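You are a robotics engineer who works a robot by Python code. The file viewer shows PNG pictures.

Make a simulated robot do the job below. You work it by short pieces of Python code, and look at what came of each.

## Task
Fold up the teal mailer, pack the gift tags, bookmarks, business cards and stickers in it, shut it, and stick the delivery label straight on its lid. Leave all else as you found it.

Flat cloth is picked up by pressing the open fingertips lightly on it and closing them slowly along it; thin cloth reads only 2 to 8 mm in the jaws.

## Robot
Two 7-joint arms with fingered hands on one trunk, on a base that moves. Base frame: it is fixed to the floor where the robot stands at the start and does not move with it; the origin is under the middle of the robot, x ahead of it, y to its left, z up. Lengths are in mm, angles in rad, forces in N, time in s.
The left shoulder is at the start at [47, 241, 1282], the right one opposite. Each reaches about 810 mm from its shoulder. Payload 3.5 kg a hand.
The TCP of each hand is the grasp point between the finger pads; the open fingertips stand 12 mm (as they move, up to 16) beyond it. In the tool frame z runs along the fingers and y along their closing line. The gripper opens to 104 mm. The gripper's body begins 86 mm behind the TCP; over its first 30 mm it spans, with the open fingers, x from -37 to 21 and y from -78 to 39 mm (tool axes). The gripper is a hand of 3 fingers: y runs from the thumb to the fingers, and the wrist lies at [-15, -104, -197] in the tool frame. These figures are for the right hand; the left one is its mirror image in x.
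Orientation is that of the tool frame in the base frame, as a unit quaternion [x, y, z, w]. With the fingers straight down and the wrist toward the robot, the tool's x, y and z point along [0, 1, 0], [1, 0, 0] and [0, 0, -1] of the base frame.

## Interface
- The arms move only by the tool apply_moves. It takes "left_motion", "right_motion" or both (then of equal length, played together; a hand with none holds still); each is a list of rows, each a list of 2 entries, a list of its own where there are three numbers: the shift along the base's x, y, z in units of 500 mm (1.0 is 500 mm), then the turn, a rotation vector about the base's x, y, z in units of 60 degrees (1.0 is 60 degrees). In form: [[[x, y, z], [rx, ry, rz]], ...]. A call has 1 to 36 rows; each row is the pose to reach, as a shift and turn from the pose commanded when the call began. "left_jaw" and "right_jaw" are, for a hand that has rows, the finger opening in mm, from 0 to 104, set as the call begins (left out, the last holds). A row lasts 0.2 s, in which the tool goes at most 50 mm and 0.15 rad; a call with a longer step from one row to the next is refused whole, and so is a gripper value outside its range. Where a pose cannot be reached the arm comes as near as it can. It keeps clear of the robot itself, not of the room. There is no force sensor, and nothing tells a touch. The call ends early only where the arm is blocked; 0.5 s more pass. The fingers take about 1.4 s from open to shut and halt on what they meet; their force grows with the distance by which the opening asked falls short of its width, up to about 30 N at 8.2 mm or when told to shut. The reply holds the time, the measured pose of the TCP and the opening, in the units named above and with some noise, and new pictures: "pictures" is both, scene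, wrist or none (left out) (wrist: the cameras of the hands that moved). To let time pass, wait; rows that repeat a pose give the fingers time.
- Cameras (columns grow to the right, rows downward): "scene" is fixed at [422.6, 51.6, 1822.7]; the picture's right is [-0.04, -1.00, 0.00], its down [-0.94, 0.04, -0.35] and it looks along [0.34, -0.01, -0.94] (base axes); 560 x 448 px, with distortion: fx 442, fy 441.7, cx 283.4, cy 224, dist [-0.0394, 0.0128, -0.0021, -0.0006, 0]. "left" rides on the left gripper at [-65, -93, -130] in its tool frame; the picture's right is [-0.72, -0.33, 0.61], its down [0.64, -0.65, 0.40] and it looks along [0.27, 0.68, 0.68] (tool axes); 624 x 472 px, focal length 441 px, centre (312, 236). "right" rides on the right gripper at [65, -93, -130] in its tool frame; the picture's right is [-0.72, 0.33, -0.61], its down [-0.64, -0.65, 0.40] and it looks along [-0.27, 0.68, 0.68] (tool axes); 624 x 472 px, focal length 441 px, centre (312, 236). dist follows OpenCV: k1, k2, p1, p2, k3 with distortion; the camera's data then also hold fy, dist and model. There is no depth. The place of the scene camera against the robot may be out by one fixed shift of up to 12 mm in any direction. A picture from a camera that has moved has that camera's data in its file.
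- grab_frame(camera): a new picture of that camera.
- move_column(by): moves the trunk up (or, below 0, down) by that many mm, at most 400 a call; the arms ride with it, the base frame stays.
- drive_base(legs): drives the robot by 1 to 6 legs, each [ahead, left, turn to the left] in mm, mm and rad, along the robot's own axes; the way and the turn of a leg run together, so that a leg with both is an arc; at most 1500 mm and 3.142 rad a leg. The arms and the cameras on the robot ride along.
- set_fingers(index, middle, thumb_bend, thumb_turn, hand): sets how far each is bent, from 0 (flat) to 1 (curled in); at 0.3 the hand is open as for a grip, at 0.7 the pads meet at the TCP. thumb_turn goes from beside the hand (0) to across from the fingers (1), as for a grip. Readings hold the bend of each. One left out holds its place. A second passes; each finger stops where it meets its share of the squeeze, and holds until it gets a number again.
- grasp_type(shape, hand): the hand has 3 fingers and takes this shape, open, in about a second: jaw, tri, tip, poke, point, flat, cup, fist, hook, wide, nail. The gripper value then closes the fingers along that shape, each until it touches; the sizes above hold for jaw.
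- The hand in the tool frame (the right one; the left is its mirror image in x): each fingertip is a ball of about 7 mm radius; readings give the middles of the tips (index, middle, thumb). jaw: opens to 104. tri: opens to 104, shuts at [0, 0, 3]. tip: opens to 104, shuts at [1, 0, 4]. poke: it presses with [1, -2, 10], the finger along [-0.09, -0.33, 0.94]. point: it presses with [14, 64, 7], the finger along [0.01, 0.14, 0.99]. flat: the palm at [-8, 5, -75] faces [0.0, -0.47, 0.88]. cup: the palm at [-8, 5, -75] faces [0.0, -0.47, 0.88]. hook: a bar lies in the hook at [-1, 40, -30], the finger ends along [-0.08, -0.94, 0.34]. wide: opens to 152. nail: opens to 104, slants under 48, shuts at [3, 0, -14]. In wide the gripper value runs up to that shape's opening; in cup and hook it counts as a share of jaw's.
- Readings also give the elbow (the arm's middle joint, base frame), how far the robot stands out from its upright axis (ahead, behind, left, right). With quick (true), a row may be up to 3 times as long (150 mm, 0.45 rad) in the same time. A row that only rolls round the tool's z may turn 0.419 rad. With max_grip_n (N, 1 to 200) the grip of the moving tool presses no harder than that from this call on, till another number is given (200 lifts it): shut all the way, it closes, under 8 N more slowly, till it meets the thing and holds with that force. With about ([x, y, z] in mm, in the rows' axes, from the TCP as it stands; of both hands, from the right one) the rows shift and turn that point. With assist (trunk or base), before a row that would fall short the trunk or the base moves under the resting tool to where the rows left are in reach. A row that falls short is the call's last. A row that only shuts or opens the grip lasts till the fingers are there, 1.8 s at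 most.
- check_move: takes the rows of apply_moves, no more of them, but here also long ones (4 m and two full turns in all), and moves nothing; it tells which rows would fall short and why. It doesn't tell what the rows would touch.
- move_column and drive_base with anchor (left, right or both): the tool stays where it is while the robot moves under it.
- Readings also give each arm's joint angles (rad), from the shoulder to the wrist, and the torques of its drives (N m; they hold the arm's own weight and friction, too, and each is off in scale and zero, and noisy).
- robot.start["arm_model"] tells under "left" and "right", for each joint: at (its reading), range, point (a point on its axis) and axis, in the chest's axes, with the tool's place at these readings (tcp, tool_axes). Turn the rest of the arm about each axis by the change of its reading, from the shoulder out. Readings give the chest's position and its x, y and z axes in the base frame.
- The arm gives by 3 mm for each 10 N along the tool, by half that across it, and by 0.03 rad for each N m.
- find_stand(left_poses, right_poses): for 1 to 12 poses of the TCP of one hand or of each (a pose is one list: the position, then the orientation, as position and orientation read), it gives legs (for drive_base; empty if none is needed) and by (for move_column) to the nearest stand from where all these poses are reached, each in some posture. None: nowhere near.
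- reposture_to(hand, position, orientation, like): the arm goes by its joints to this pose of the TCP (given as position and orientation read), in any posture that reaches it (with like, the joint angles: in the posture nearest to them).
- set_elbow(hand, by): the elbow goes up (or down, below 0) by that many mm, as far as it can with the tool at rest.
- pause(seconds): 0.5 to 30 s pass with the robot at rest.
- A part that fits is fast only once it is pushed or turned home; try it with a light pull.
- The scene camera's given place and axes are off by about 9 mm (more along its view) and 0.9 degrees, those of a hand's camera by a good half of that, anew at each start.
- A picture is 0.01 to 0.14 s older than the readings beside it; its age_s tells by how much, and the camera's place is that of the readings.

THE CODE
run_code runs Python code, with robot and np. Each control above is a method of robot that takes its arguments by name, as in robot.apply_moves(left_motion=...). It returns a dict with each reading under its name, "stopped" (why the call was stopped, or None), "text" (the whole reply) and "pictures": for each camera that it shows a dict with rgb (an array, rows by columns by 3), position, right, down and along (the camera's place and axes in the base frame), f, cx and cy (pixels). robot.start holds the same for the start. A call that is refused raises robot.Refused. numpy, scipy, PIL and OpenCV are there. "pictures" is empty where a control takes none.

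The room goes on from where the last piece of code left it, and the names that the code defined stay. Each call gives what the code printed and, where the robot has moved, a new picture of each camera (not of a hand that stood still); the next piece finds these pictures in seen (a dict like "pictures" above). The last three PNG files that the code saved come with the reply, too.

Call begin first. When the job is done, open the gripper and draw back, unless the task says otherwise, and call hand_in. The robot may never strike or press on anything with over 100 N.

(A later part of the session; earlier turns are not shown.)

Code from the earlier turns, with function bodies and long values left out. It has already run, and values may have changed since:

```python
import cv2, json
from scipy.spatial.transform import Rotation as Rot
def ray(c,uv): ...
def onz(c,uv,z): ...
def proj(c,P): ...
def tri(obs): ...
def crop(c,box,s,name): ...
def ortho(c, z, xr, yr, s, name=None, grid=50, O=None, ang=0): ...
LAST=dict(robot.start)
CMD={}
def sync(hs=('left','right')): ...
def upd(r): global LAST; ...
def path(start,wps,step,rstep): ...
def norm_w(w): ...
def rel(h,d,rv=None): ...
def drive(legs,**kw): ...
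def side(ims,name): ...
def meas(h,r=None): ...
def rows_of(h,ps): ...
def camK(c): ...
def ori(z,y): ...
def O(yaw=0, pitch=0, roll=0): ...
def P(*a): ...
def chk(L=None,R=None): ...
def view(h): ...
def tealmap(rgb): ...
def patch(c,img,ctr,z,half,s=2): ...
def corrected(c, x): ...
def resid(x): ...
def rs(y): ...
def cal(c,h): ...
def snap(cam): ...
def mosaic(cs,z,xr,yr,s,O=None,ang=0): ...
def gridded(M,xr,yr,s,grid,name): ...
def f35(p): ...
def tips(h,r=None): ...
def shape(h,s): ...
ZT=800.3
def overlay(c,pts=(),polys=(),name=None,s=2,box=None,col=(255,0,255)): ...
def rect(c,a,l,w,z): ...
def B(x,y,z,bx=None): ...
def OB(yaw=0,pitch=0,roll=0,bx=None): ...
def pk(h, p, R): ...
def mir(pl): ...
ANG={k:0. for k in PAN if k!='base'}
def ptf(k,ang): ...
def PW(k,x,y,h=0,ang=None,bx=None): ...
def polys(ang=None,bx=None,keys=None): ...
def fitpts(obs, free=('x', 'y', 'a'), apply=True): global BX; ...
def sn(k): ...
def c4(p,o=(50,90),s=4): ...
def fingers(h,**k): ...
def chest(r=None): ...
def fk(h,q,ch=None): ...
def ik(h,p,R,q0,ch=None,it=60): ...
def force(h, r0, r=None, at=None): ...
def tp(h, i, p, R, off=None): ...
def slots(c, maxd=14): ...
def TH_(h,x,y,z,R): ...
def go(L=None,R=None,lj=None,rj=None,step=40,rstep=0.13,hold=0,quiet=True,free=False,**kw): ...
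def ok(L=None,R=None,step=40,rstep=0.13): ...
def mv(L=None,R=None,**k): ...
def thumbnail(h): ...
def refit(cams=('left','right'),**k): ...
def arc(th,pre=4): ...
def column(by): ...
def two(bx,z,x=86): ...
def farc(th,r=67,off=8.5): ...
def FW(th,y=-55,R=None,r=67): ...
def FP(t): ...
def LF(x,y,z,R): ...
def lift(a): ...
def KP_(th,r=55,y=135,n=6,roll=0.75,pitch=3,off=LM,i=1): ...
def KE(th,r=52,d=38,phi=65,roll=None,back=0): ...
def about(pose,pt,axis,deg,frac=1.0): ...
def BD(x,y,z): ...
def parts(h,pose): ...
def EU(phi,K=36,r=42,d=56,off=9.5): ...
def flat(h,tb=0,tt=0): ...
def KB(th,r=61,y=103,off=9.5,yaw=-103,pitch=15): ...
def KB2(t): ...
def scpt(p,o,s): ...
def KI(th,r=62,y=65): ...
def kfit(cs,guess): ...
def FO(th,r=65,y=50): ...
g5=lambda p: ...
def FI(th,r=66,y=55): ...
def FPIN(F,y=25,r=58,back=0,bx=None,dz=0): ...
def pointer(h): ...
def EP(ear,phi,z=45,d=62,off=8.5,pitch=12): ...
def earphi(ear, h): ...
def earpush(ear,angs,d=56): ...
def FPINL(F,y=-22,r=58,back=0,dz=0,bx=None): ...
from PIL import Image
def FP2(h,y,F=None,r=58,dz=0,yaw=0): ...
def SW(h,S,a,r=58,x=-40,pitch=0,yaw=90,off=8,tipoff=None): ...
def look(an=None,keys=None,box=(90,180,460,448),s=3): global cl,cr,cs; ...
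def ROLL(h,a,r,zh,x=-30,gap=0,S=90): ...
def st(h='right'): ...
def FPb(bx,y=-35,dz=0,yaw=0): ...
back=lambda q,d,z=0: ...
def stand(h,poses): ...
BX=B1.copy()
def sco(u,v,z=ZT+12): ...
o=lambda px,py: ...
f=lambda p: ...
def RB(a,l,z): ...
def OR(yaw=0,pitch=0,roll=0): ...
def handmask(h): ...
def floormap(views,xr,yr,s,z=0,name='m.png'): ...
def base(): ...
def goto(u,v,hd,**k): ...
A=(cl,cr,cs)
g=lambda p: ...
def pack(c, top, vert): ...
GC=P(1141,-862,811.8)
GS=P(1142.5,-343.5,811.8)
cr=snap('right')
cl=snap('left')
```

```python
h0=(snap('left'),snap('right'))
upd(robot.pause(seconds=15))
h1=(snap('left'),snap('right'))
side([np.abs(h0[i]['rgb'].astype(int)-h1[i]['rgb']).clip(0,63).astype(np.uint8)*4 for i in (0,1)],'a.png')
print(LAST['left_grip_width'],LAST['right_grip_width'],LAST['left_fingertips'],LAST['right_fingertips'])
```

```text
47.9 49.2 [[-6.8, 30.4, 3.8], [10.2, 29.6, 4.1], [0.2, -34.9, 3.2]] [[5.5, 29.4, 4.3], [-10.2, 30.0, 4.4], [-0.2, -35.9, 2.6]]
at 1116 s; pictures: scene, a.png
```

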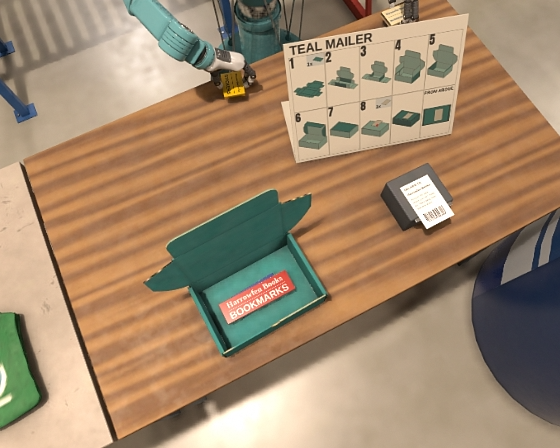

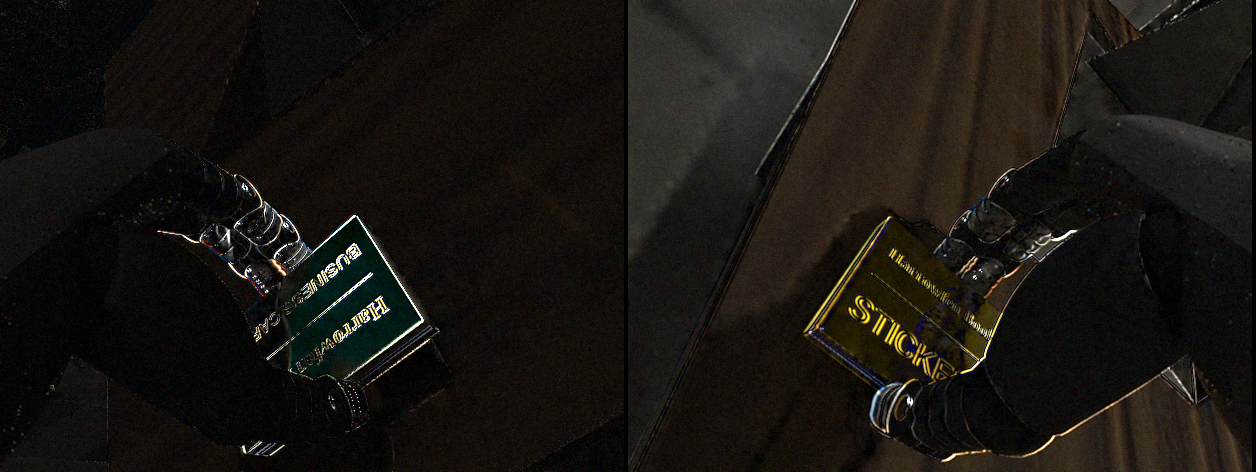

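```python
hs=[h1]
for i in range(2):
    upd(robot.pause(seconds=30)); hs.append((snap('left'),snap('right')))
    print(LAST['left_grip_width'],LAST['right_grip_width'],LAST['left_fingertips'],LAST['right_fingertips'])
rows=[np.hstack([np.array(Image.fromarray(h[i]['rgb']).crop(bx).resize((520,520),Image.LANCZOS)) for i,bx in ((0,(200,200,460,460)),(1,(160,190,420,450)))]) for h in (h0,hs[-1])]
Image.fromarray(np.vstack(rows)).save('a.png')
```

```text
48.1 48.8 [[-6.8, 30.4, 3.8], [10.9, 30.4, 3.8], [0.2, -34.9, 3.2]] [[5.5, 29.4, 4.3], [-10.2, 30.0, 4.4], [0.1, -36.5, 2.9]]
48.6 48.7 [[-6.8, 30.4, 3.8], [11.3, 30.9, 3.0], [0.2, -34.9, 3.2]] [[5.5, 29.4, 4.3], [-10.2, 30.0, 4.4], [0.8, -36.6, 3.3]]
at 1176 s; pictures: scene, a.png
```

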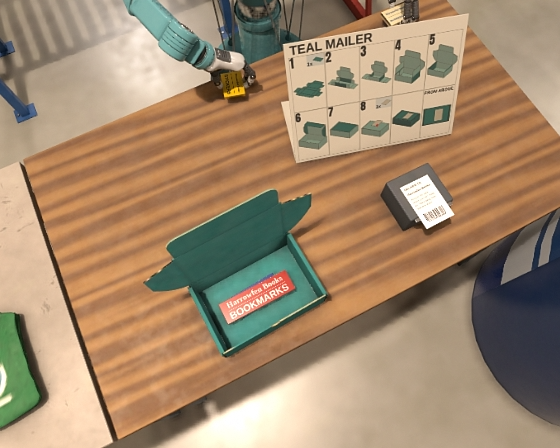

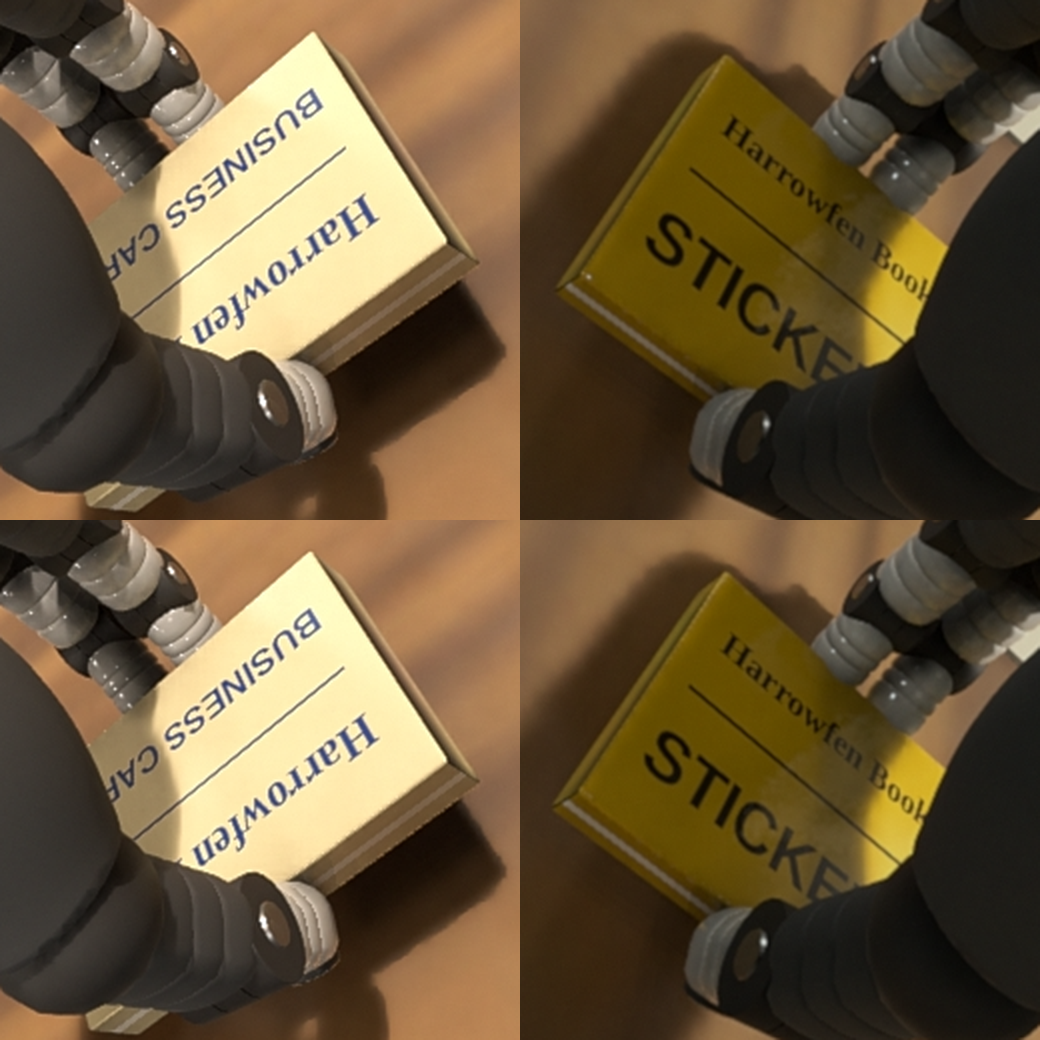

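```python
go(L=rel('left',[0,0,70]),R=rel('right',[0,0,70]),step=20)
column(330)
mv(L=(RB(470,200,1320),OR(-5,15)),R=(RB(470,-200,1320),OR(5,15)),step=25,rstep=0.1,hold=1)
for h in ('left','right'):
    r=upd(robot.set_elbow(hand=h,by=-200)); print(h,LAST[h+'_elbow'],LAST['stands out'])
sync()
print(LAST['left_grip_width'],LAST['right_grip_width'],chest()[0])
```

```text
chest [1608.48 -622.34 1551.3 ]
left [1707.4, -205.4, 1280.1] [527.0, 240.0, 327.0, 429.0]
right [1478.8, 306.4, 1278.7] [527.0, 240.0, 327.0, 342.0]
48.4 49.4 [1608.05 -622.58 1553.3 ]
at 1188 s; pictures: scene, right, left
```

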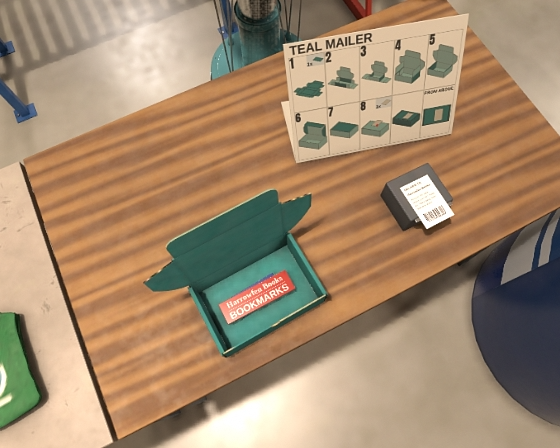

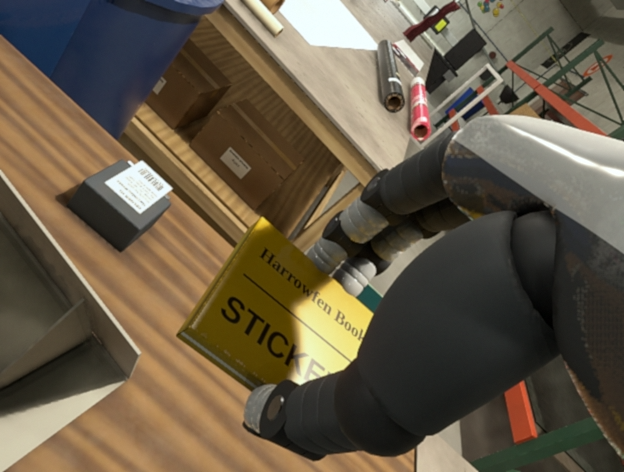

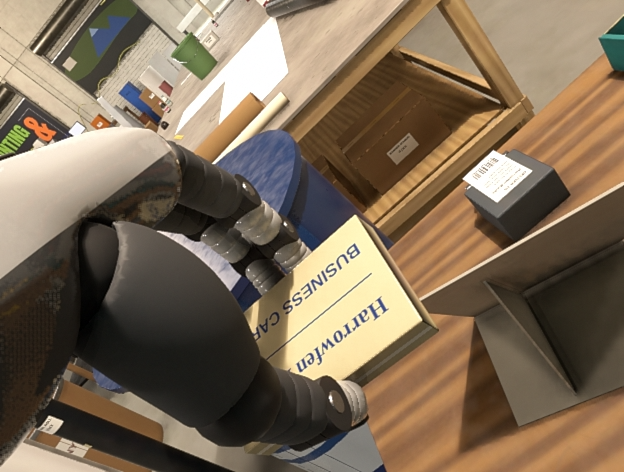

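```python
def trip(pts):
    for p in pts:
        goto(*p); w=(LAST['left_grip_width'],LAST['right_grip_width'])
        if min(w)<44: raise RuntimeError(w)
b=base()
trip([(b[0],b[1],156),(1600,-850,156),(1468,-1138,156),(1280,-1550,90),(1260,-2200,90),(1270,-2730,0),(2200,-2750,0),(3170,-2730,90)])
print(LAST['left_grip_width'],LAST['right_grip_width'])
```

```text
base [1722.1, 100.0, -3.135] [527.0, 240.0, 327.0, 343.0]
base uv [1608.3 -623.8  155.9]
base [1805.7, -103.1, -3.138] [527.0, 240.0, 327.0, 343.0]
base uv [1600.  -843.3  155.7]
base [1813.8, -428.9, -3.134] [527.0, 240.0, 329.0, 341.0]
base uv [ 1472.2 -1143.    155.9]
base [1804.1, -883.8, 1.993] [527.0, 240.0, 328.0, 342.0]
base uv [ 1274.5 -1552.9    89.7]
base [2059.6, -1472.9, 1.991] [528.0, 240.0, 327.0, 343.0]
base uv [ 1262.5 -2194.9    89.6]
base [2289.2, -1958.3, 0.427] [527.0, 240.0, 327.0, 343.0]
base uv [ 1269.9 -2731.8    -0.1]
base [3161.8, -1583.7, 0.419] [525.0, 240.0, 327.0, 342.0]
base uv [ 2219.3 -2753.2    -0.5]
base [4019.4, -1169.6, 2.042] [527.0, 240.0, 328.0, 342.0]
base uv [ 3171.4 -2732.4    92.5]
47.5 47.8
at 1224 s; pictures: scene, right, left
```

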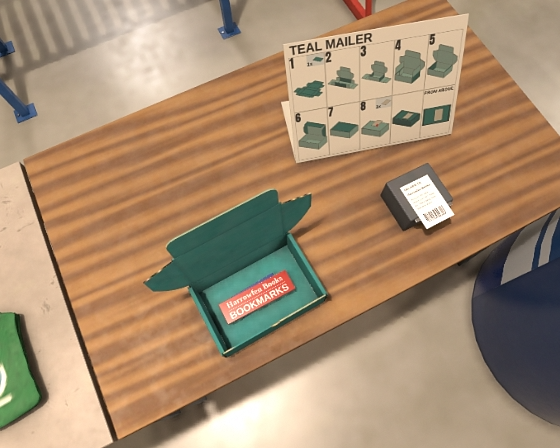

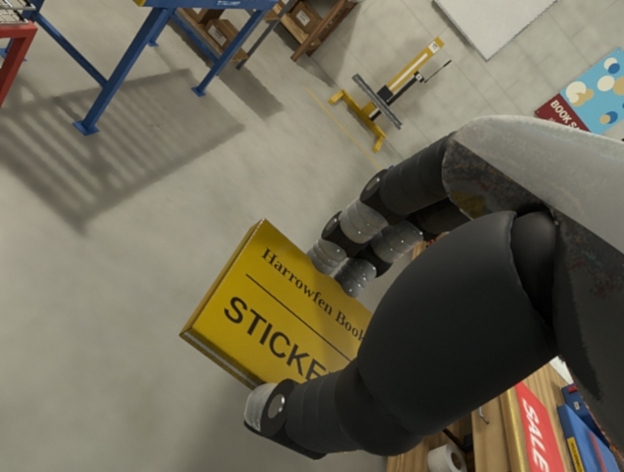

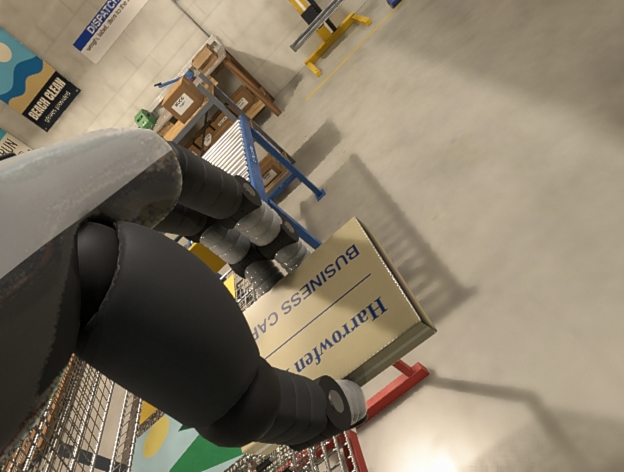

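```python
trip([(3200,-1400,90),(3200,-100,90),(3200,900,90),(2950,1900,180),(1650,2060,180),(400,2060,-90),(100,2000,-90),(100,850,-90),(60,-150,0)])
print(LAST['left_grip_width'],LAST['right_grip_width'])
```

```text
base [3495.1, 48.6, 2.002] [526.0, 240.0, 328.0, 342.0]
base uv [ 3200.  -1406.4    90.2]
base [2947.4, 1227.9, 2.014] [528.0, 240.0, 328.0, 342.0]
base uv [3191.2 -106.2   90.9]
base [2534.1, 2146.4, 2.001] [527.0, 240.0, 327.0, 343.0]
base uv [3196.4  901.    90.1]
base [1901.5, 2951.5, -2.687] [527.0, 240.0, 327.0, 342.0]
base uv [2955.  1896.  -178.5]
base [660.6, 2584.1, -2.736] [526.0, 240.0, 328.0, 342.0]
base uv [1673.5 2076.8  178.7]
base [-477.1, 2026.1, -1.1] [526.0, 240.0, 327.0, 343.0]
base uv [ 406.9 2041.4  -87.5]
base [-738.4, 1864.3, -1.141] [526.0, 240.0, 328.0, 341.0]
base uv [ 102.  2002.6  -89.9]
base [-268.7, 824.3, -1.154] [526.0, 240.0, 328.0, 342.0]
base uv [ 97.7 861.5 -90.6]
base [105.2, -91.1, 0.418] [526.0, 240.0, 328.0, 342.0]
base uv [  57.9 -126.5   -0.6]
46.3 46.8
at 1288 s; pictures: scene, right, left
```

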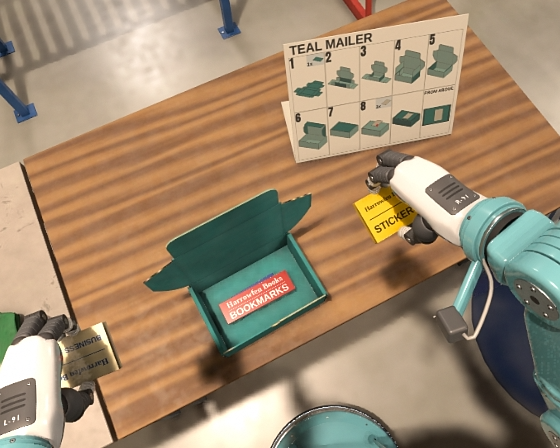

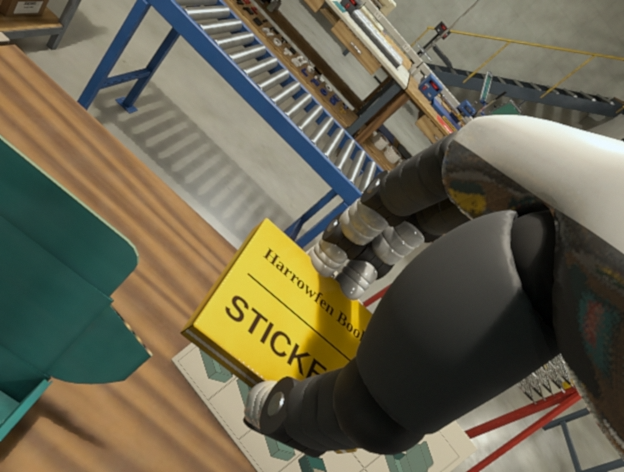

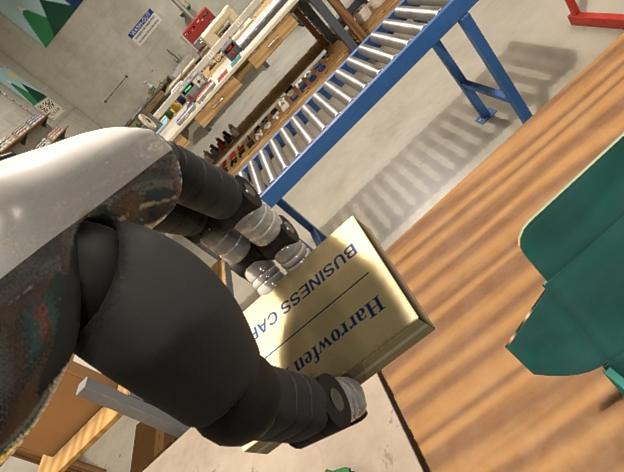

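```python
goto(15,-155,0)
mv(L=(P(500,90,1330),O(0,0)),R=(P(500,-400,1330),O(0,0)),step=25,rstep=0.1)
column(-320)
cs=snap('scene'); cr=snap('right'); cl=snap('left')
overlay(cs,polys=polys(keys=['base','F','K','D','Wl','Wr'])+[rect(B(3,0,0),BX[2],50,171,ZT+27)],name='s.png',s=5,box=(130,180,340,370))
print(CMD['left'][0],CMD['right'][0])
```

```text
base [79.2, -133.6, 0.421] [528.0, 240.0, 329.0, 341.0]
base uv [  16.6 -154.4   -0.4]
OFF right at [ 496.37 -403.08 1331.6 ] err [-3.63 -3.08  1.6 ] rot err [-0. -0.  0.] w 46.8
chest [  53.71 -154.75 1235.7 ]
[ 498.75   88.8  1011.4 ] [ 501.23 -398.7  1010.2 ]
at 1296 s; pictures: scene, right, left, s.png
```

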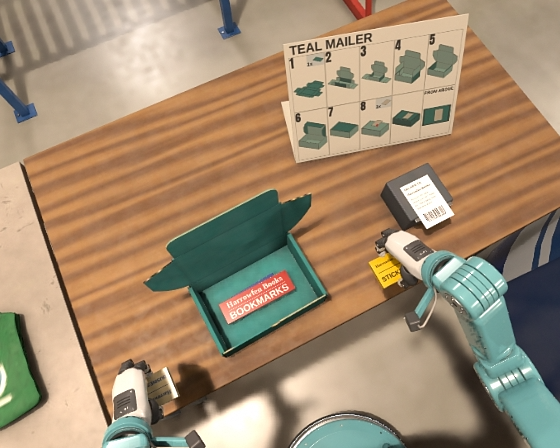

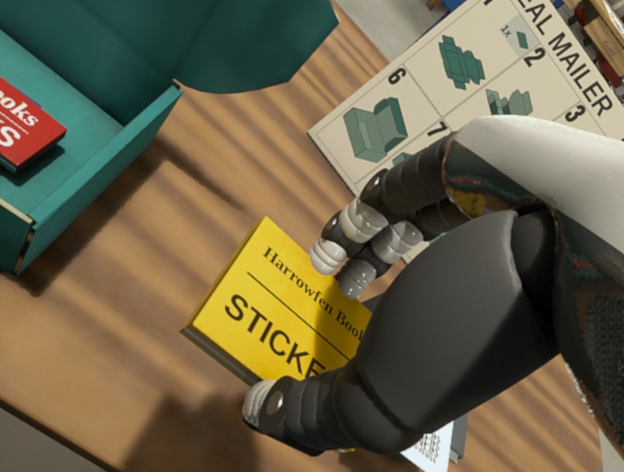

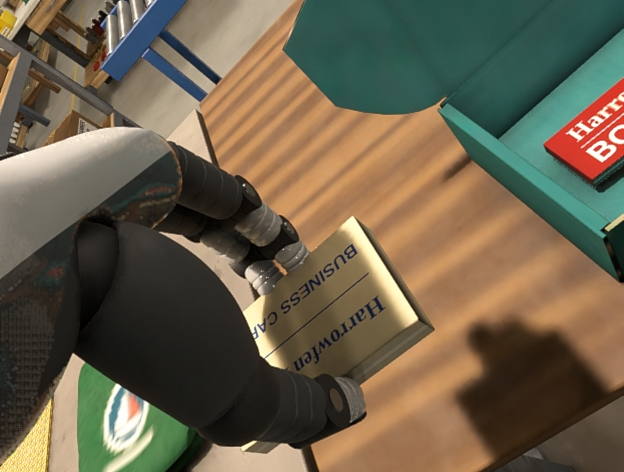

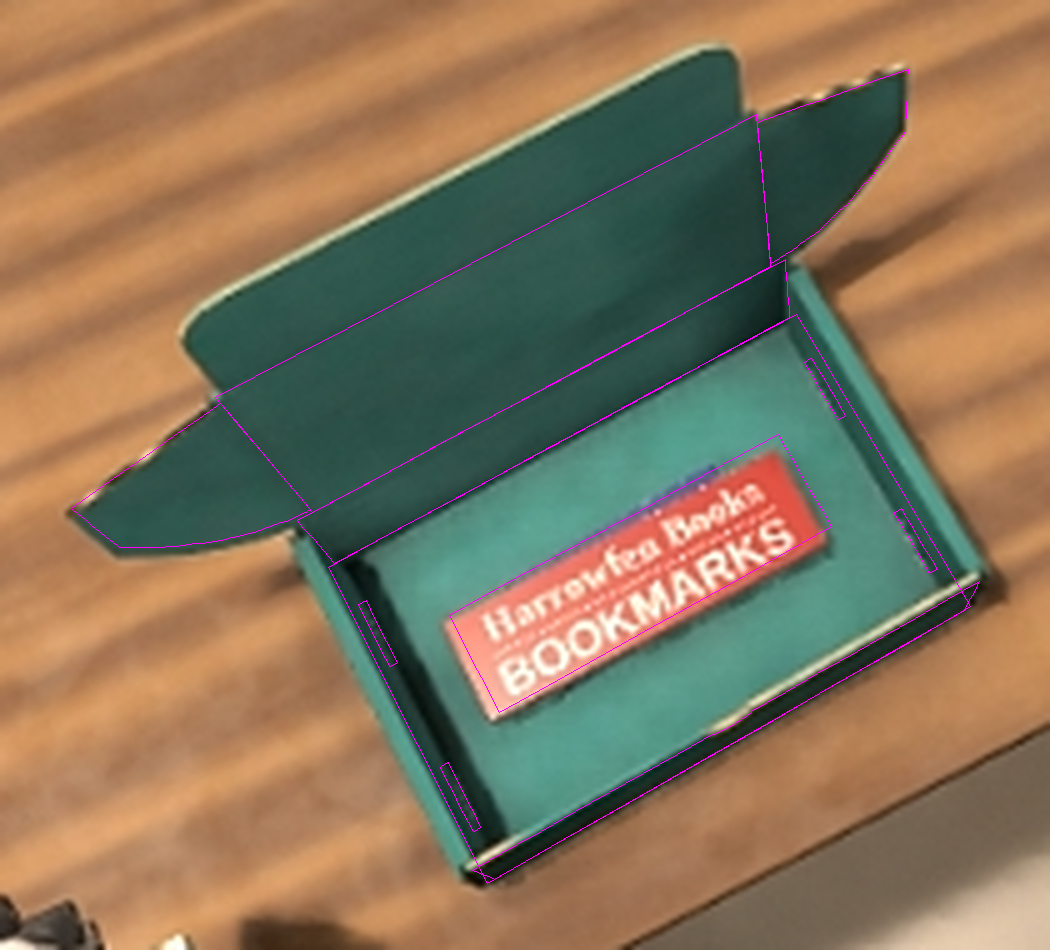

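```python
def place(h,x,y,z0,z1,op=74):
    H=h[0].upper()
    mv(**{H:[(B(-40,y,150),OB(0,0)),(B(x,y,120),OB(0,0)),(B(x,y,z0+8),OB(0,0))]},step=18,hold=1)
    e0=meas(h)[0][2]-CMD[h][0][2]
    for z in np.arange(z0,z1-0.1,-2.0):
        go(**{H:(B(x,y,z),OB(0,0))},step=4,hold=1); e=meas(h)[0][2]-CMD[h][0][2]; print(z,round(e,1),end=' | ')
        if e-e0>1.2: break
    c=snap(h)
    go(**{h[0]+'j':op},max_grip_n=200,hold=4)
    go(**{H:(B(x-2,y,125),OB(0,0))},step=15)
    return c
c1=place('left',2,44,44,36)
mv(L=[(B(-60,120,160),OB(0,0)),(B(-80,260,170),OB(-10,0))],step=25)
c2=place('right',2,-42,44,36)
mv(R=[(B(-60,-120,160),OB(0,0)),(B(-80,-250,170),OB(10,0))],step=25)
side([c1,c2],'a.png')
cs=snap('scene'); crop(cs,(130,180,340,370),5,'s.png')
```

```text
44.0 -1.0 | 42.0 1.4 | 40.0 0.7 | 38.0 2.1 | 44.0 -1.0 | 42.0 -0.5 | 40.0 -1.0 | 38.0 0.6 |
at 1326 s; pictures: scene, right, left, a.png, s.png
```

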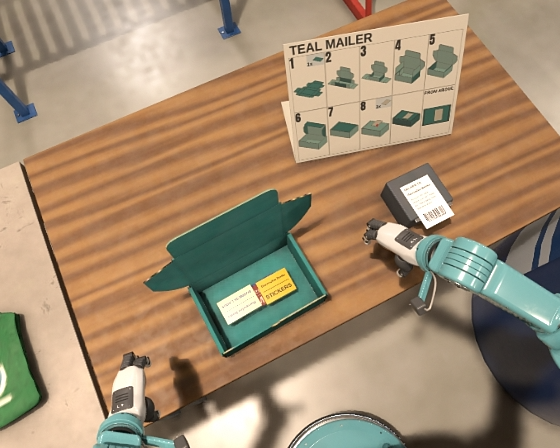

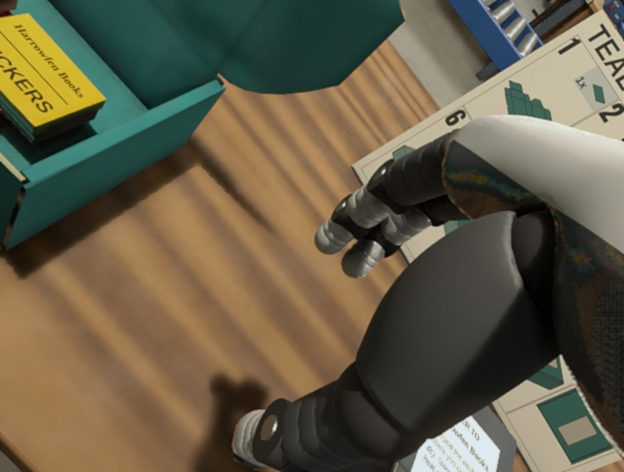

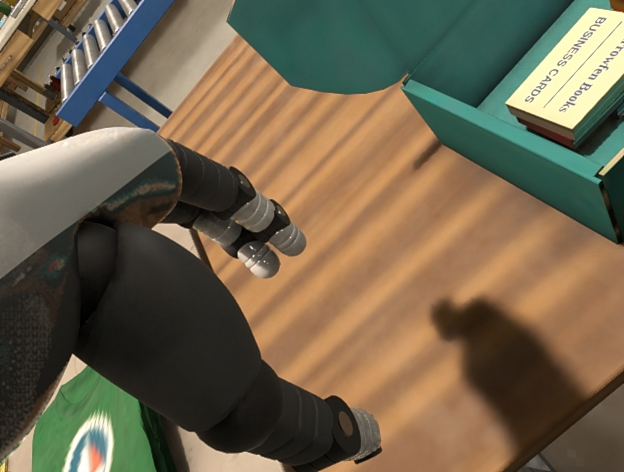

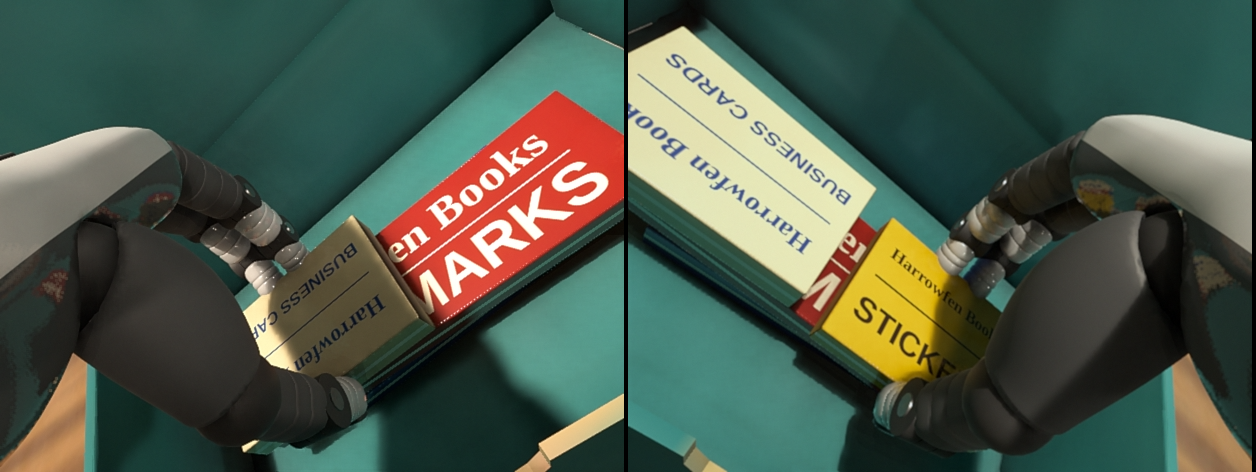

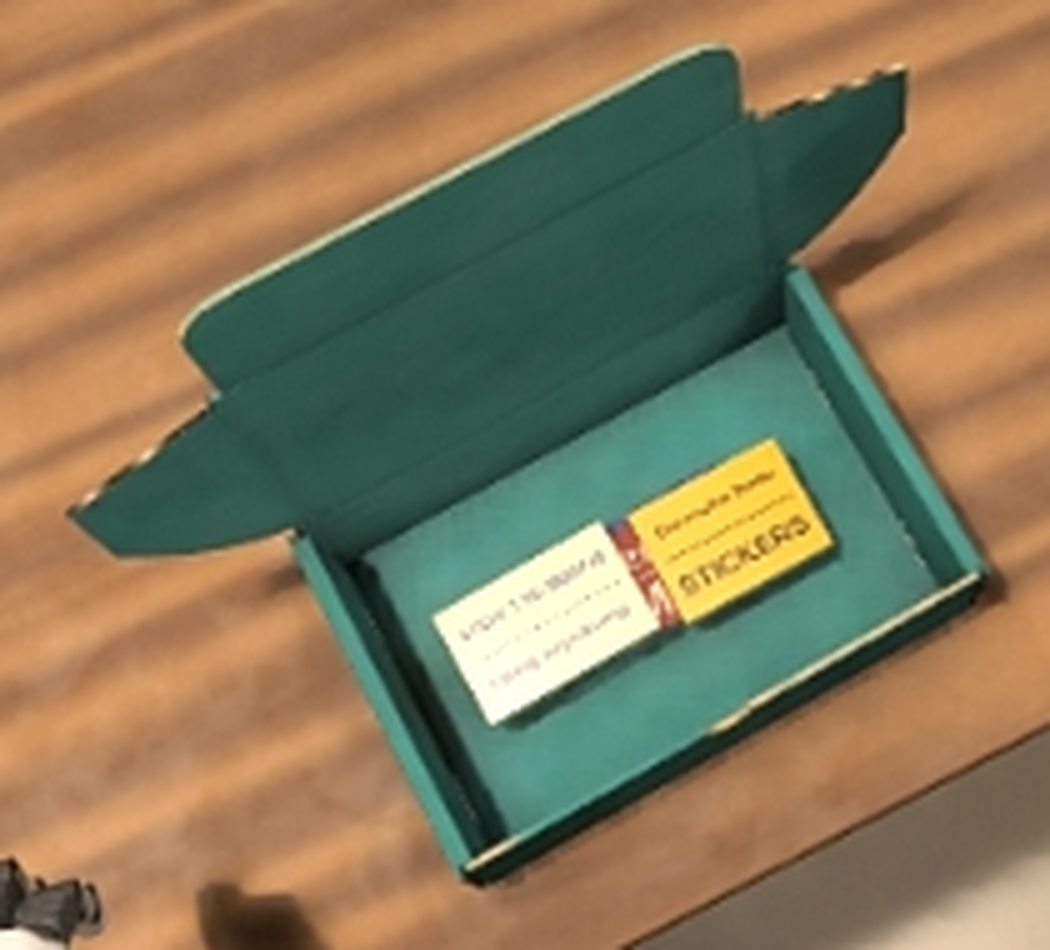

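```python
def PR(k,ang=None):
    R,t=ptf(k,ANG if ang is None else ang); return Rot.from_euler('z',BX[2],degrees=True).as_matrix()@R
def WP(h,phi,D=-4,d=45,s=112,rho=25,back=0,lead=0):
    sg=1 if h=='left' else -1; k='Wl' if sg==1 else 'Wr'
    an=dict(ANG,D=D,**{k:phi}); p=PW(k,158+s,sg*(115+d),0,an)
    R=PR(k,dict(an,**{k:phi+lead})); r=np.radians(rho)
    z=R@P(-np.cos(r),-sg*np.sin(r),0); y=R@P(0,0,1); x=np.cross(y,z)
    return (p-back*z,Rot.from_matrix(np.c_[x,y,z]))
print(BX,ANG)
for rho in (0,25,45,70):
    for phi in (0,20,60,135):
        q=WP('right',phi,rho=rho)
        r=robot.check_move(right_motion=rows_of('right',[q]))
        print(rho,phi,[v for k,v in r.items() if 'short' in k],parts('right',q))
```

```text
[ 599.74 -155.58    2.28] {'F': 89, 'K': np.float64(86.70947275900171), 'D': 0, 'T': 0.0, 'Fel': 90, 'Kel': 90, 'Sl': 88, 'Pl': 90, 'Il': 90, 'Wl': 0.0, 'Fer': 90, 'Ker': 90, 'Sr': 88, 'Pr': 90, 'Ir': 90, 'Wr': 0.0}
0 0 ['row 1 (row 1: the arm is stretched; short by 107.0 mm and 1.553 rad; no clear posture reaches the last pose from here; it does with the base 200.0 mm ahead and 0.0 to the left and the trunk moved by -150.0; with assist the robot looks for a place from which the rows are in reach)'] {'cam': array([ 209., -225.,  305.]), 'wrist': array([ 229., -145.,  370.]), 'tcp': array([ 101., -160.,  188.])}
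0 20 ['row 1 (row 1: the arm is stretched; short by 90.0 mm and 1.239 rad; no clear posture reaches the last pose from here; it does with the base 200.0 mm ahead and 0.0 to the left and the trunk moved by -150.0; with assist the robot looks for a place from which the rows are in reach)'] {'cam': array([ 166., -250.,  311.]), 'wrist': array([ 212., -179.,  372.]), 'tcp': array([  85., -157.,  190.])}
0 60 ['row 1 (row 1: the arm is stretched; short by 59.0 mm and 0.593 rad; no clear posture reaches the last pose from here; it does with the base 100.0 mm ahead and 0.0 to the left and the trunk moved by -300.0; with assist the robot looks for a place from which the rows are in reach)'] {'cam': array([  69., -251.,  323.]), 'wrist': array([ 151., -220.,  380.]), 'tcp': array([  62., -138.,  193.])}
0 135 [] {'cam': array([ -25., -103.,  335.]), 'wrist': array([  32., -167.,  395.]), 'tcp': array([ 69., -83., 192.])}
25 0 ['row 1 (row 1: the arm is stretched; short by 95.0 mm and 1.379 rad; no clear posture reaches the last pose from here; it does with the base 200.0 mm ahead and 0.0 to the left and the trunk moved by -150.0; with assist the robot looks for a place from which the rows are in reach)'] {'cam': array([ 204., -274.,  266.]), 'wrist': array([ 227., -230.,  358.]), 'tcp': array([ 101., -160.,  188.])}
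25 20 ['row 1 (row 1: the arm is stretched; short by 73.0 mm and 0.995 rad; no clear posture reaches the last pose from here; it does with the base 200.0 mm ahead and 0.0 to the left; with assist the robot looks for a place from which the rows are in reach)'] {'cam': array([ 145., -296.,  273.]), 'wrist': array([ 182., -258.,  364.]), 'tcp': array([  85., -157.,  190.])}
25 60 ['row 1 (row 1: the arm is stretched; short by 23.0 mm and 0.227 rad; the last pose is in reach with the trunk moved by -150.0 mm; with assist the robot looks for a place from which the rows are in reach)'] {'cam': array([  22., -275.,  289.]), 'wrist': array([  77., -262.,  377.]), 'tcp': array([  62., -138.,  193.])}
25 135 [] {'cam': array([-65., -68., 300.]), 'wrist': array([ -29., -107.,  391.]), 'tcp': array([ 69., -83., 192.])}
45 0 ['row 1 (row 1: the arm is stretched; short by 88.0 mm and 1.257 rad; no clear posture reaches the last pose from here; it does with the base 200.0 mm ahead and 0.0 to the left and the trunk moved by -150.0; with assist the robot looks for a place from which the rows are in reach)'] {'cam': array([ 199., -298.,  222.]), 'wrist': array([ 223., -289.,  323.]), 'tcp': array([ 101., -160.,  188.])}
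45 20 ['row 1 (row 1: the arm is stretched; short by 61.0 mm and 0.838 rad; no clear posture reaches the last pose from here; it does with the base 100.0 mm ahead and 0.0 to the left and the trunk moved by -300.0; with assist the robot looks for a place from which the rows are in reach)'] {'cam': array([ 131., -319.,  230.]), 'wrist': array([ 158., -314.,  332.]), 'tcp': array([  85., -157.,  190.])}
45 60 [] {'cam': array([  -5., -287.,  248.]), 'wrist': array([  22., -292.,  349.]), 'tcp': array([  62., -138.,  193.])}
45 135 [] {'cam': array([-87., -51., 258.]), 'wrist': array([-75., -66., 362.]), 'tcp': array([ 69., -83., 192.])}
70 0 ['row 1 (row 1: the arm is stretched; short by 81.0 mm and 1.169 rad; no clear posture reaches the last pose from here; it does with the base 200.0 mm ahead and 0.0 to the left and the trunk moved by -150.0; with assist the robot looks for a place from which the rows are in reach)'] {'cam': array([ 191., -304.,  160.]), 'wrist': array([ 214., -340.,  256.]), 'tcp': array([ 101., -160.,  188.])}
70 20 ['row 1 (row 1: the arm is stretched; short by 53.0 mm and 0.716 rad; no clear posture reaches the last pose from here; it does with the base 100.0 mm ahead and 0.0 to the left and the trunk moved by -150.0; with assist the robot looks for a place from which the rows are in reach)'] {'cam': array([ 121., -325.,  169.]), 'wrist': array([ 132., -362.,  266.]), 'tcp': array([  85., -157.,  190.])}
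70 60 [] {'cam': array([ -18., -290.,  186.]), 'wrist': array([ -31., -318.,  287.]), 'tcp': array([  62., -138.,  193.])}
70 135 [] {'cam': array([-100.,  -47.,  197.]), 'wrist': array([-120.,  -29.,  298.]), 'tcp': array([ 69., -83., 192.])}
at 1326 s; pictures: scene
```

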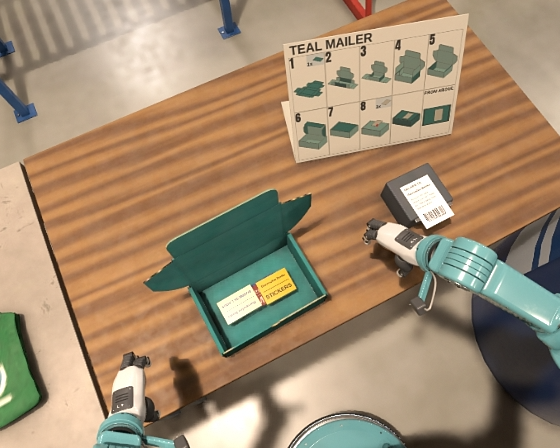

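```python
def WP(h,phi,D=-4,d=45,s=112,rho=25,back=0,lead=0,thumb_in=True):
    sg=1 if h=='left' else -1; k='Wl' if sg==1 else 'Wr'
    an=dict(ANG,D=D,**{k:phi}); p=PW(k,158+s,sg*(115+d),0,an)
    R=PR(k,dict(an,**{k:phi+lead})); r=np.radians(rho)
    z=R@P(-np.cos(r),-sg*np.sin(r),0); y=R@P(0,0,-1 if thumb_in else 1); x=np.cross(y,z)
    return (p-back*z,Rot.from_matrix(np.c_[x,y,z]))
PH=[0,20,40,60,80,100,110,120,135]
for sh in [(0,0),(0,-150),(0,-300),(80,-150),(-80,-200)]:
  for rho in (30,55,80):
    W=[WP('right',ph,rho=rho) for ph in PH]; W=[(p+P(sh[0],sh[1],0),R) for p,R in W]
    r=robot.check_move(right_motion=rows_of('right',W))
    print(sh,rho,[v[:110] for k,v in r.items() if 'short' in k])
```

```text
(0, 0) 30 ['row 7, 8, 9 (row 7: the arm is stretched; short by 7.0 mm and 0.14 rad; no clear posture reaches the last pose']
(0, 0) 55 ['row 8, 9 (row 8: joint 2 at its end (1 is at the shoulder); short by 6.0 mm and 0.14 rad; no clear posture rea']
(0, 0) 80 ['row 1, 8, 9 (row 1: the arm is stretched; short by 10.0 mm and 0.07 rad; no clear posture reaches the last pos']
(0, -150) 30 ['row 1, 9 (row 1: the arm is stretched; short by 6.0 mm and 0.017 rad; the last pose is in reach with the trunk']
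(0, -150) 55 ['row 1, 2, 9 (row 1: the arm is stretched; short by 25.0 mm and 0.122 rad; the last pose is in reach with the t']
(0, -150) 80 ['row 1, 2, 6, 9 (row 1: the arm is stretched; short by 43.0 mm and 0.314 rad; the last pose is in reach with th']
(0, -300) 30 ['row 1, 2, 9 (row 1: the arm is stretched; short by 62.0 mm and 0.122 rad; the last pose is in reach with the t']
(0, -300) 55 ['row 1, 2 (row 1: the arm is stretched; short by 87.0 mm and 0.314 rad; another posture of the arm reaches the ']
(0, -300) 80 ['row 1, 2, 3 (row 1: the arm is stretched; short by 105.0 mm and 0.541 rad; another posture of the arm reaches ']
(80, -150) 30 ['row 1, 2, 3, 6, 7, 8, 9 (row 1: the arm is stretched; short by 74.0 mm and 0.157 rad; no clear posture reaches']
(80, -150) 55 ['row 1, 2, 8, 9 (row 1: the arm is stretched; short by 89.0 mm and 0.332 rad; no clear posture reaches the last']
(80, -150) 80 ['row 1, 2, 3, 8, 9 (row 1: the arm is stretched; short by 103.0 mm and 0.559 rad; the last pose is in reach wit']
(-80, -200) 30 []
(-80, -200) 55 []
(-80, -200) 80 ['row 1 (row 1: the arm is stretched; short by 12.0 mm and 0.105 rad; another posture of the arm reaches the las']
at 1326 s; pictures: scene
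```

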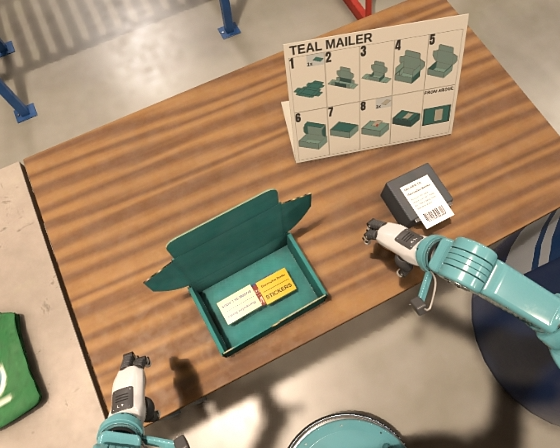

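```python
SPH=dict(cam=((65,-93,-130),24),boom=((35,-85,-145),14),wrist=((-15,-104,-197),56),flange=((-12,-58,-145),44),body1=((-8,10,-98),30),body2=((-8,-20,-102),32),body3=((-8,-48,-102),31),thb=((0,-38,-62),22),thm=((0,-26,-28),12),kn=((-2,26,-48),19))
def ptpoly(p,V):
    V=np.array(V[:-1]); n=np.cross(V[1]-V[0],V[-1]-V[0]); n/=np.linalg.norm(n)
    e1=(V[1]-V[0])/np.linalg.norm(V[1]-V[0]); e2=np.cross(n,e1)
    q=np.array([(p-V[0])@e1,(p-V[0])@e2]); V2=np.c_[(V-V[0])@e1,(V-V[0])@e2].astype(np.float32)
    d=cv2.pointPolygonTest(V2.reshape(-1,1,2),(float(q[0]),float(q[1])),True)
    return np.hypot((p-V[0])@n,max(0,-d))
def sph(h,pose):
    s=1 if h=='right' else -1; return {k:(pose[0]+pose[1].apply((c[0]*s,c[1],c[2])),r) for k,(c,r) in SPH.items()}
def clear(h,pose,ang=None,skip=(),other=None,n=3):
    out=[]; S=sph(h,pose)
    for k in ['F','K','D','T','Sl','Sr','Il','Ir','Wl','Wr']:
        if k in skip: continue
        V=polys(ang,keys=[k])[0]
        for nm,(c,r) in S.items(): out.append((round(ptpoly(c,V)-r),nm,k))
    for nm,(c,r) in S.items(): out.append((round(c[2]-r-ZT),nm,'table'))
    if other is not None:
        for n2,(c2,r2) in sph('left' if h=='right' else 'right',other).items():
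            for nm,(c,r) in S.items(): out.append((round(np.linalg.norm(c-c2)-r-r2),nm,'o_'+n2))
    return sorted(out)[:n]
def SP(h,x=-40,z=57,pitch=22,back=0):
    sg=1 if h=='left' else -1; R=OB(-90*sg,pitch); return (B(x,sg*124,z)-R.apply([0,0,back]),R)
WT=[(0,5),(15,3),(30,0),(50,-2),(70,-4),(90,-6),(105,-8),(120,-10),(134,-12)]
for h,oh,an0 in (('right','left',{}),('left','right',{'Wr':92})):
    for ph,ld in WT:
        q=WP(h,ph,rho=58,s=106,lead=ld); k='W'+h[0]
        print(h,ph,clear(h,q,dict(ANG,D=-4,**an0,**{k:ph}),skip=(k,),other=SP(oh)))
print(clear('left',SP('left')))
```

```text
right 0 [(60, 'thm', 'D'), (73, 'kn', 'D'), (74, 'thm', 'T')]
right 15 [(61, 'thm', 'D'), (72, 'kn', 'D'), (74, 'thm', 'T')]
right 30 [(61, 'thm', 'D'), (72, 'kn', 'D'), (74, 'thm', 'T')]
right 50 [(62, 'thm', 'D'), (71, 'kn', 'D'), (73, 'thm', 'T')]
right 70 [(63, 'thm', 'D'), (71, 'kn', 'D'), (72, 'thm', 'T')]
right 90 [(59, 'thm', 'D'), (69, 'thm', 'T'), (70, 'kn', 'D')]
right 105 [(52, 'thm', 'D'), (62, 'thm', 'T'), (69, 'thb', 'D')]
right 120 [(40, 'thm', 'D'), (53, 'thb', 'D'), (53, 'thm', 'T')]
right 134 [(23, 'cam', 'T'), (27, 'thm', 'D'), (35, 'thb', 'D')]
left 0 [(60, 'thm', 'D'), (73, 'kn', 'D'), (74, 'thm', 'T')]
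left 15 [(61, 'thm', 'D'), (72, 'kn', 'D'), (74, 'thm', 'T')]
left 30 [(61, 'thm', 'D'), (72, 'kn', 'D'), (74, 'thm', 'T')]
left 50 [(62, 'thm', 'D'), (71, 'kn', 'D'), (73, 'thm', 'T')]
left 70 [(63, 'thm', 'D'), (71, 'kn', 'D'), (72, 'thm', 'T')]
left 90 [(59, 'thm', 'D'), (69, 'thm', 'T'), (70, 'kn', 'D')]
left 105 [(52, 'thm', 'D'), (62, 'thm', 'T'), (69, 'thb', 'D')]
left 120 [(40, 'thm', 'D'), (53, 'thb', 'D'), (53, 'thm', 'T')]
left 134 [(23, 'cam', 'T'), (27, 'thm', 'D'), (34, 'wrist', 'Wr')]
[(13, 'kn', 'Il'), (15, 'kn', 'Sl'), (18, 'thm', 'Sl')]
at 1326 s; pictures: none, as the robot has not moved
```

```python
go(lj=40,rj=40,hold=2)
goto(100,45,0,anchor='right')
Wr_=[WP('right',ph,rho=58,s=106,lead=ld,D=-2 if ph<20 else -4) for ph,ld in WT]
q0=WP('right',0,rho=58,s=106,D=0)
print(ok(R=[WP('right',0,rho=58,s=106,D=0,back=70),q0]+Wr_))
mv(L=[(SP('left')[0]+P(0,20,90),SP('left')[1]),SP('left',back=45)],step=25)
mv(R=[(B(30,-290,220),OB(0,0,30)),WP('right',0,rho=58,s=106,D=0,back=70)],step=25)
look(keys=['base','F','K','D','T','Wl','Wr','Sl','Sr'])
```

```text
base [71.6, 80.6, 0.421] [556.0, 240.0, 531.0, 600.0]
base uv [98.6 43.6 -0.4]
True
('right hand would fall short', 'row 4 (row 4: the arm is stretched; short by 3.0 mm and 0.017 rad; the last pose is in reach with the trunk moved by -150.0 mm; with assist the robot looks for a place from which the rows are in reach)')
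Traceback (most recent call last):
  File "code171", line 7, in <module>
    mv(R=[(B(30,-290,220),OB(0,0,30)),WP('right',0,rho=58,s=106,D=0,back=70)],step=25)
    ~~^^^^^^^^^^^^^^^^^^^^^^^^^^^^^^^^^^^^^^^^^^^^^^^^^^^^^^^^^^^^^^^^^^^^^^^^^^^^^^^^
  File "code32", line 42, in mv
    if not ok(L,R): raise RuntimeError('not in reach')
                    ^^^^^^^^^^^^^^^^^^^^^^^^^^^^^^^^^^
RuntimeError: not in reach
at 1337 s; pictures: scene, right, left
```

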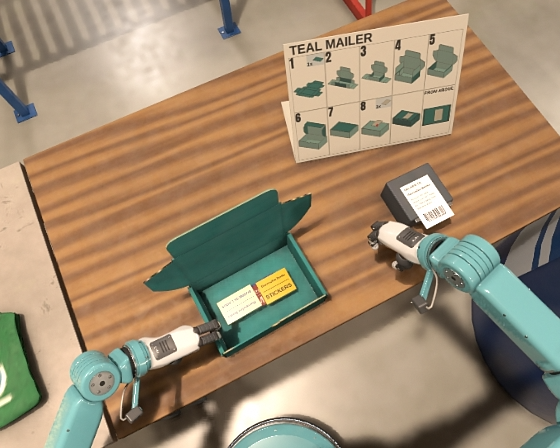

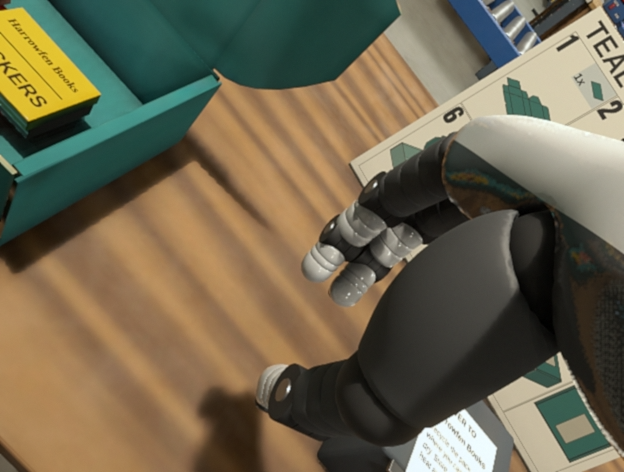

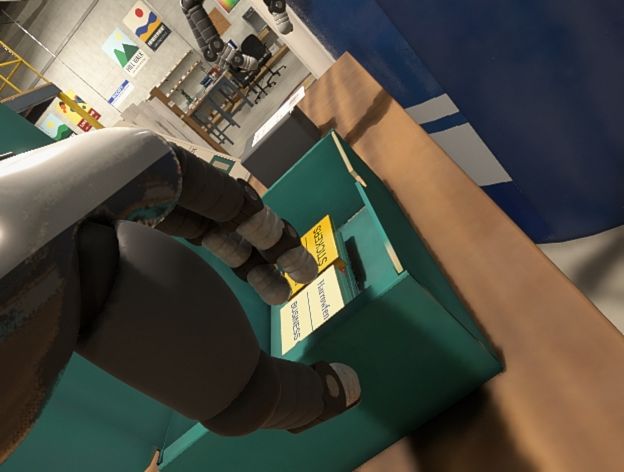

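```python
goto(120,20,0,anchor='both')
mv(L=SP('left',back=45),step=20)
print(ok(R=[WP('right',0,rho=58,s=106,D=0,back=60),q0]+Wr_))
mv(L=SP('left'),step=12)
go(lj=0,hold=6); st('left')
go(L=rel('left',[0,0,-4]),step=2,hold=1); st('left')
mv(R=[(B(30,-280,220),OB(0,0,30)),WP('right',0,rho=58,s=106,D=0,back=60)],step=25)
look(keys=['base','F','K','D','T','Wl','Wr','Sl','Sr'])
```

```text
base [102.6, 64.8, 0.418] [491.0, 240.0, 407.0, 597.0]
base uv [120.2  16.4  -0.6]
True
3.9 [array([-44.4, 114.7,  55.4]), array([-28.2, 113.1,  55.4]), array([-39.3, 132.5,  48.4])] [0.69, 0.69, 0.67, 1.0] [ 1.5 -1.  -1.1]
3.9 [array([-45.2, 115.9,  53.9]), array([-27.8, 115.3,  54.6]), array([-39.2, 134.6,  48.7])] [0.69, 0.69, 0.67, 1.0] [1.8 1.1 2.1]
at 1346 s; pictures: scene, right, left, r.png, s.png
```

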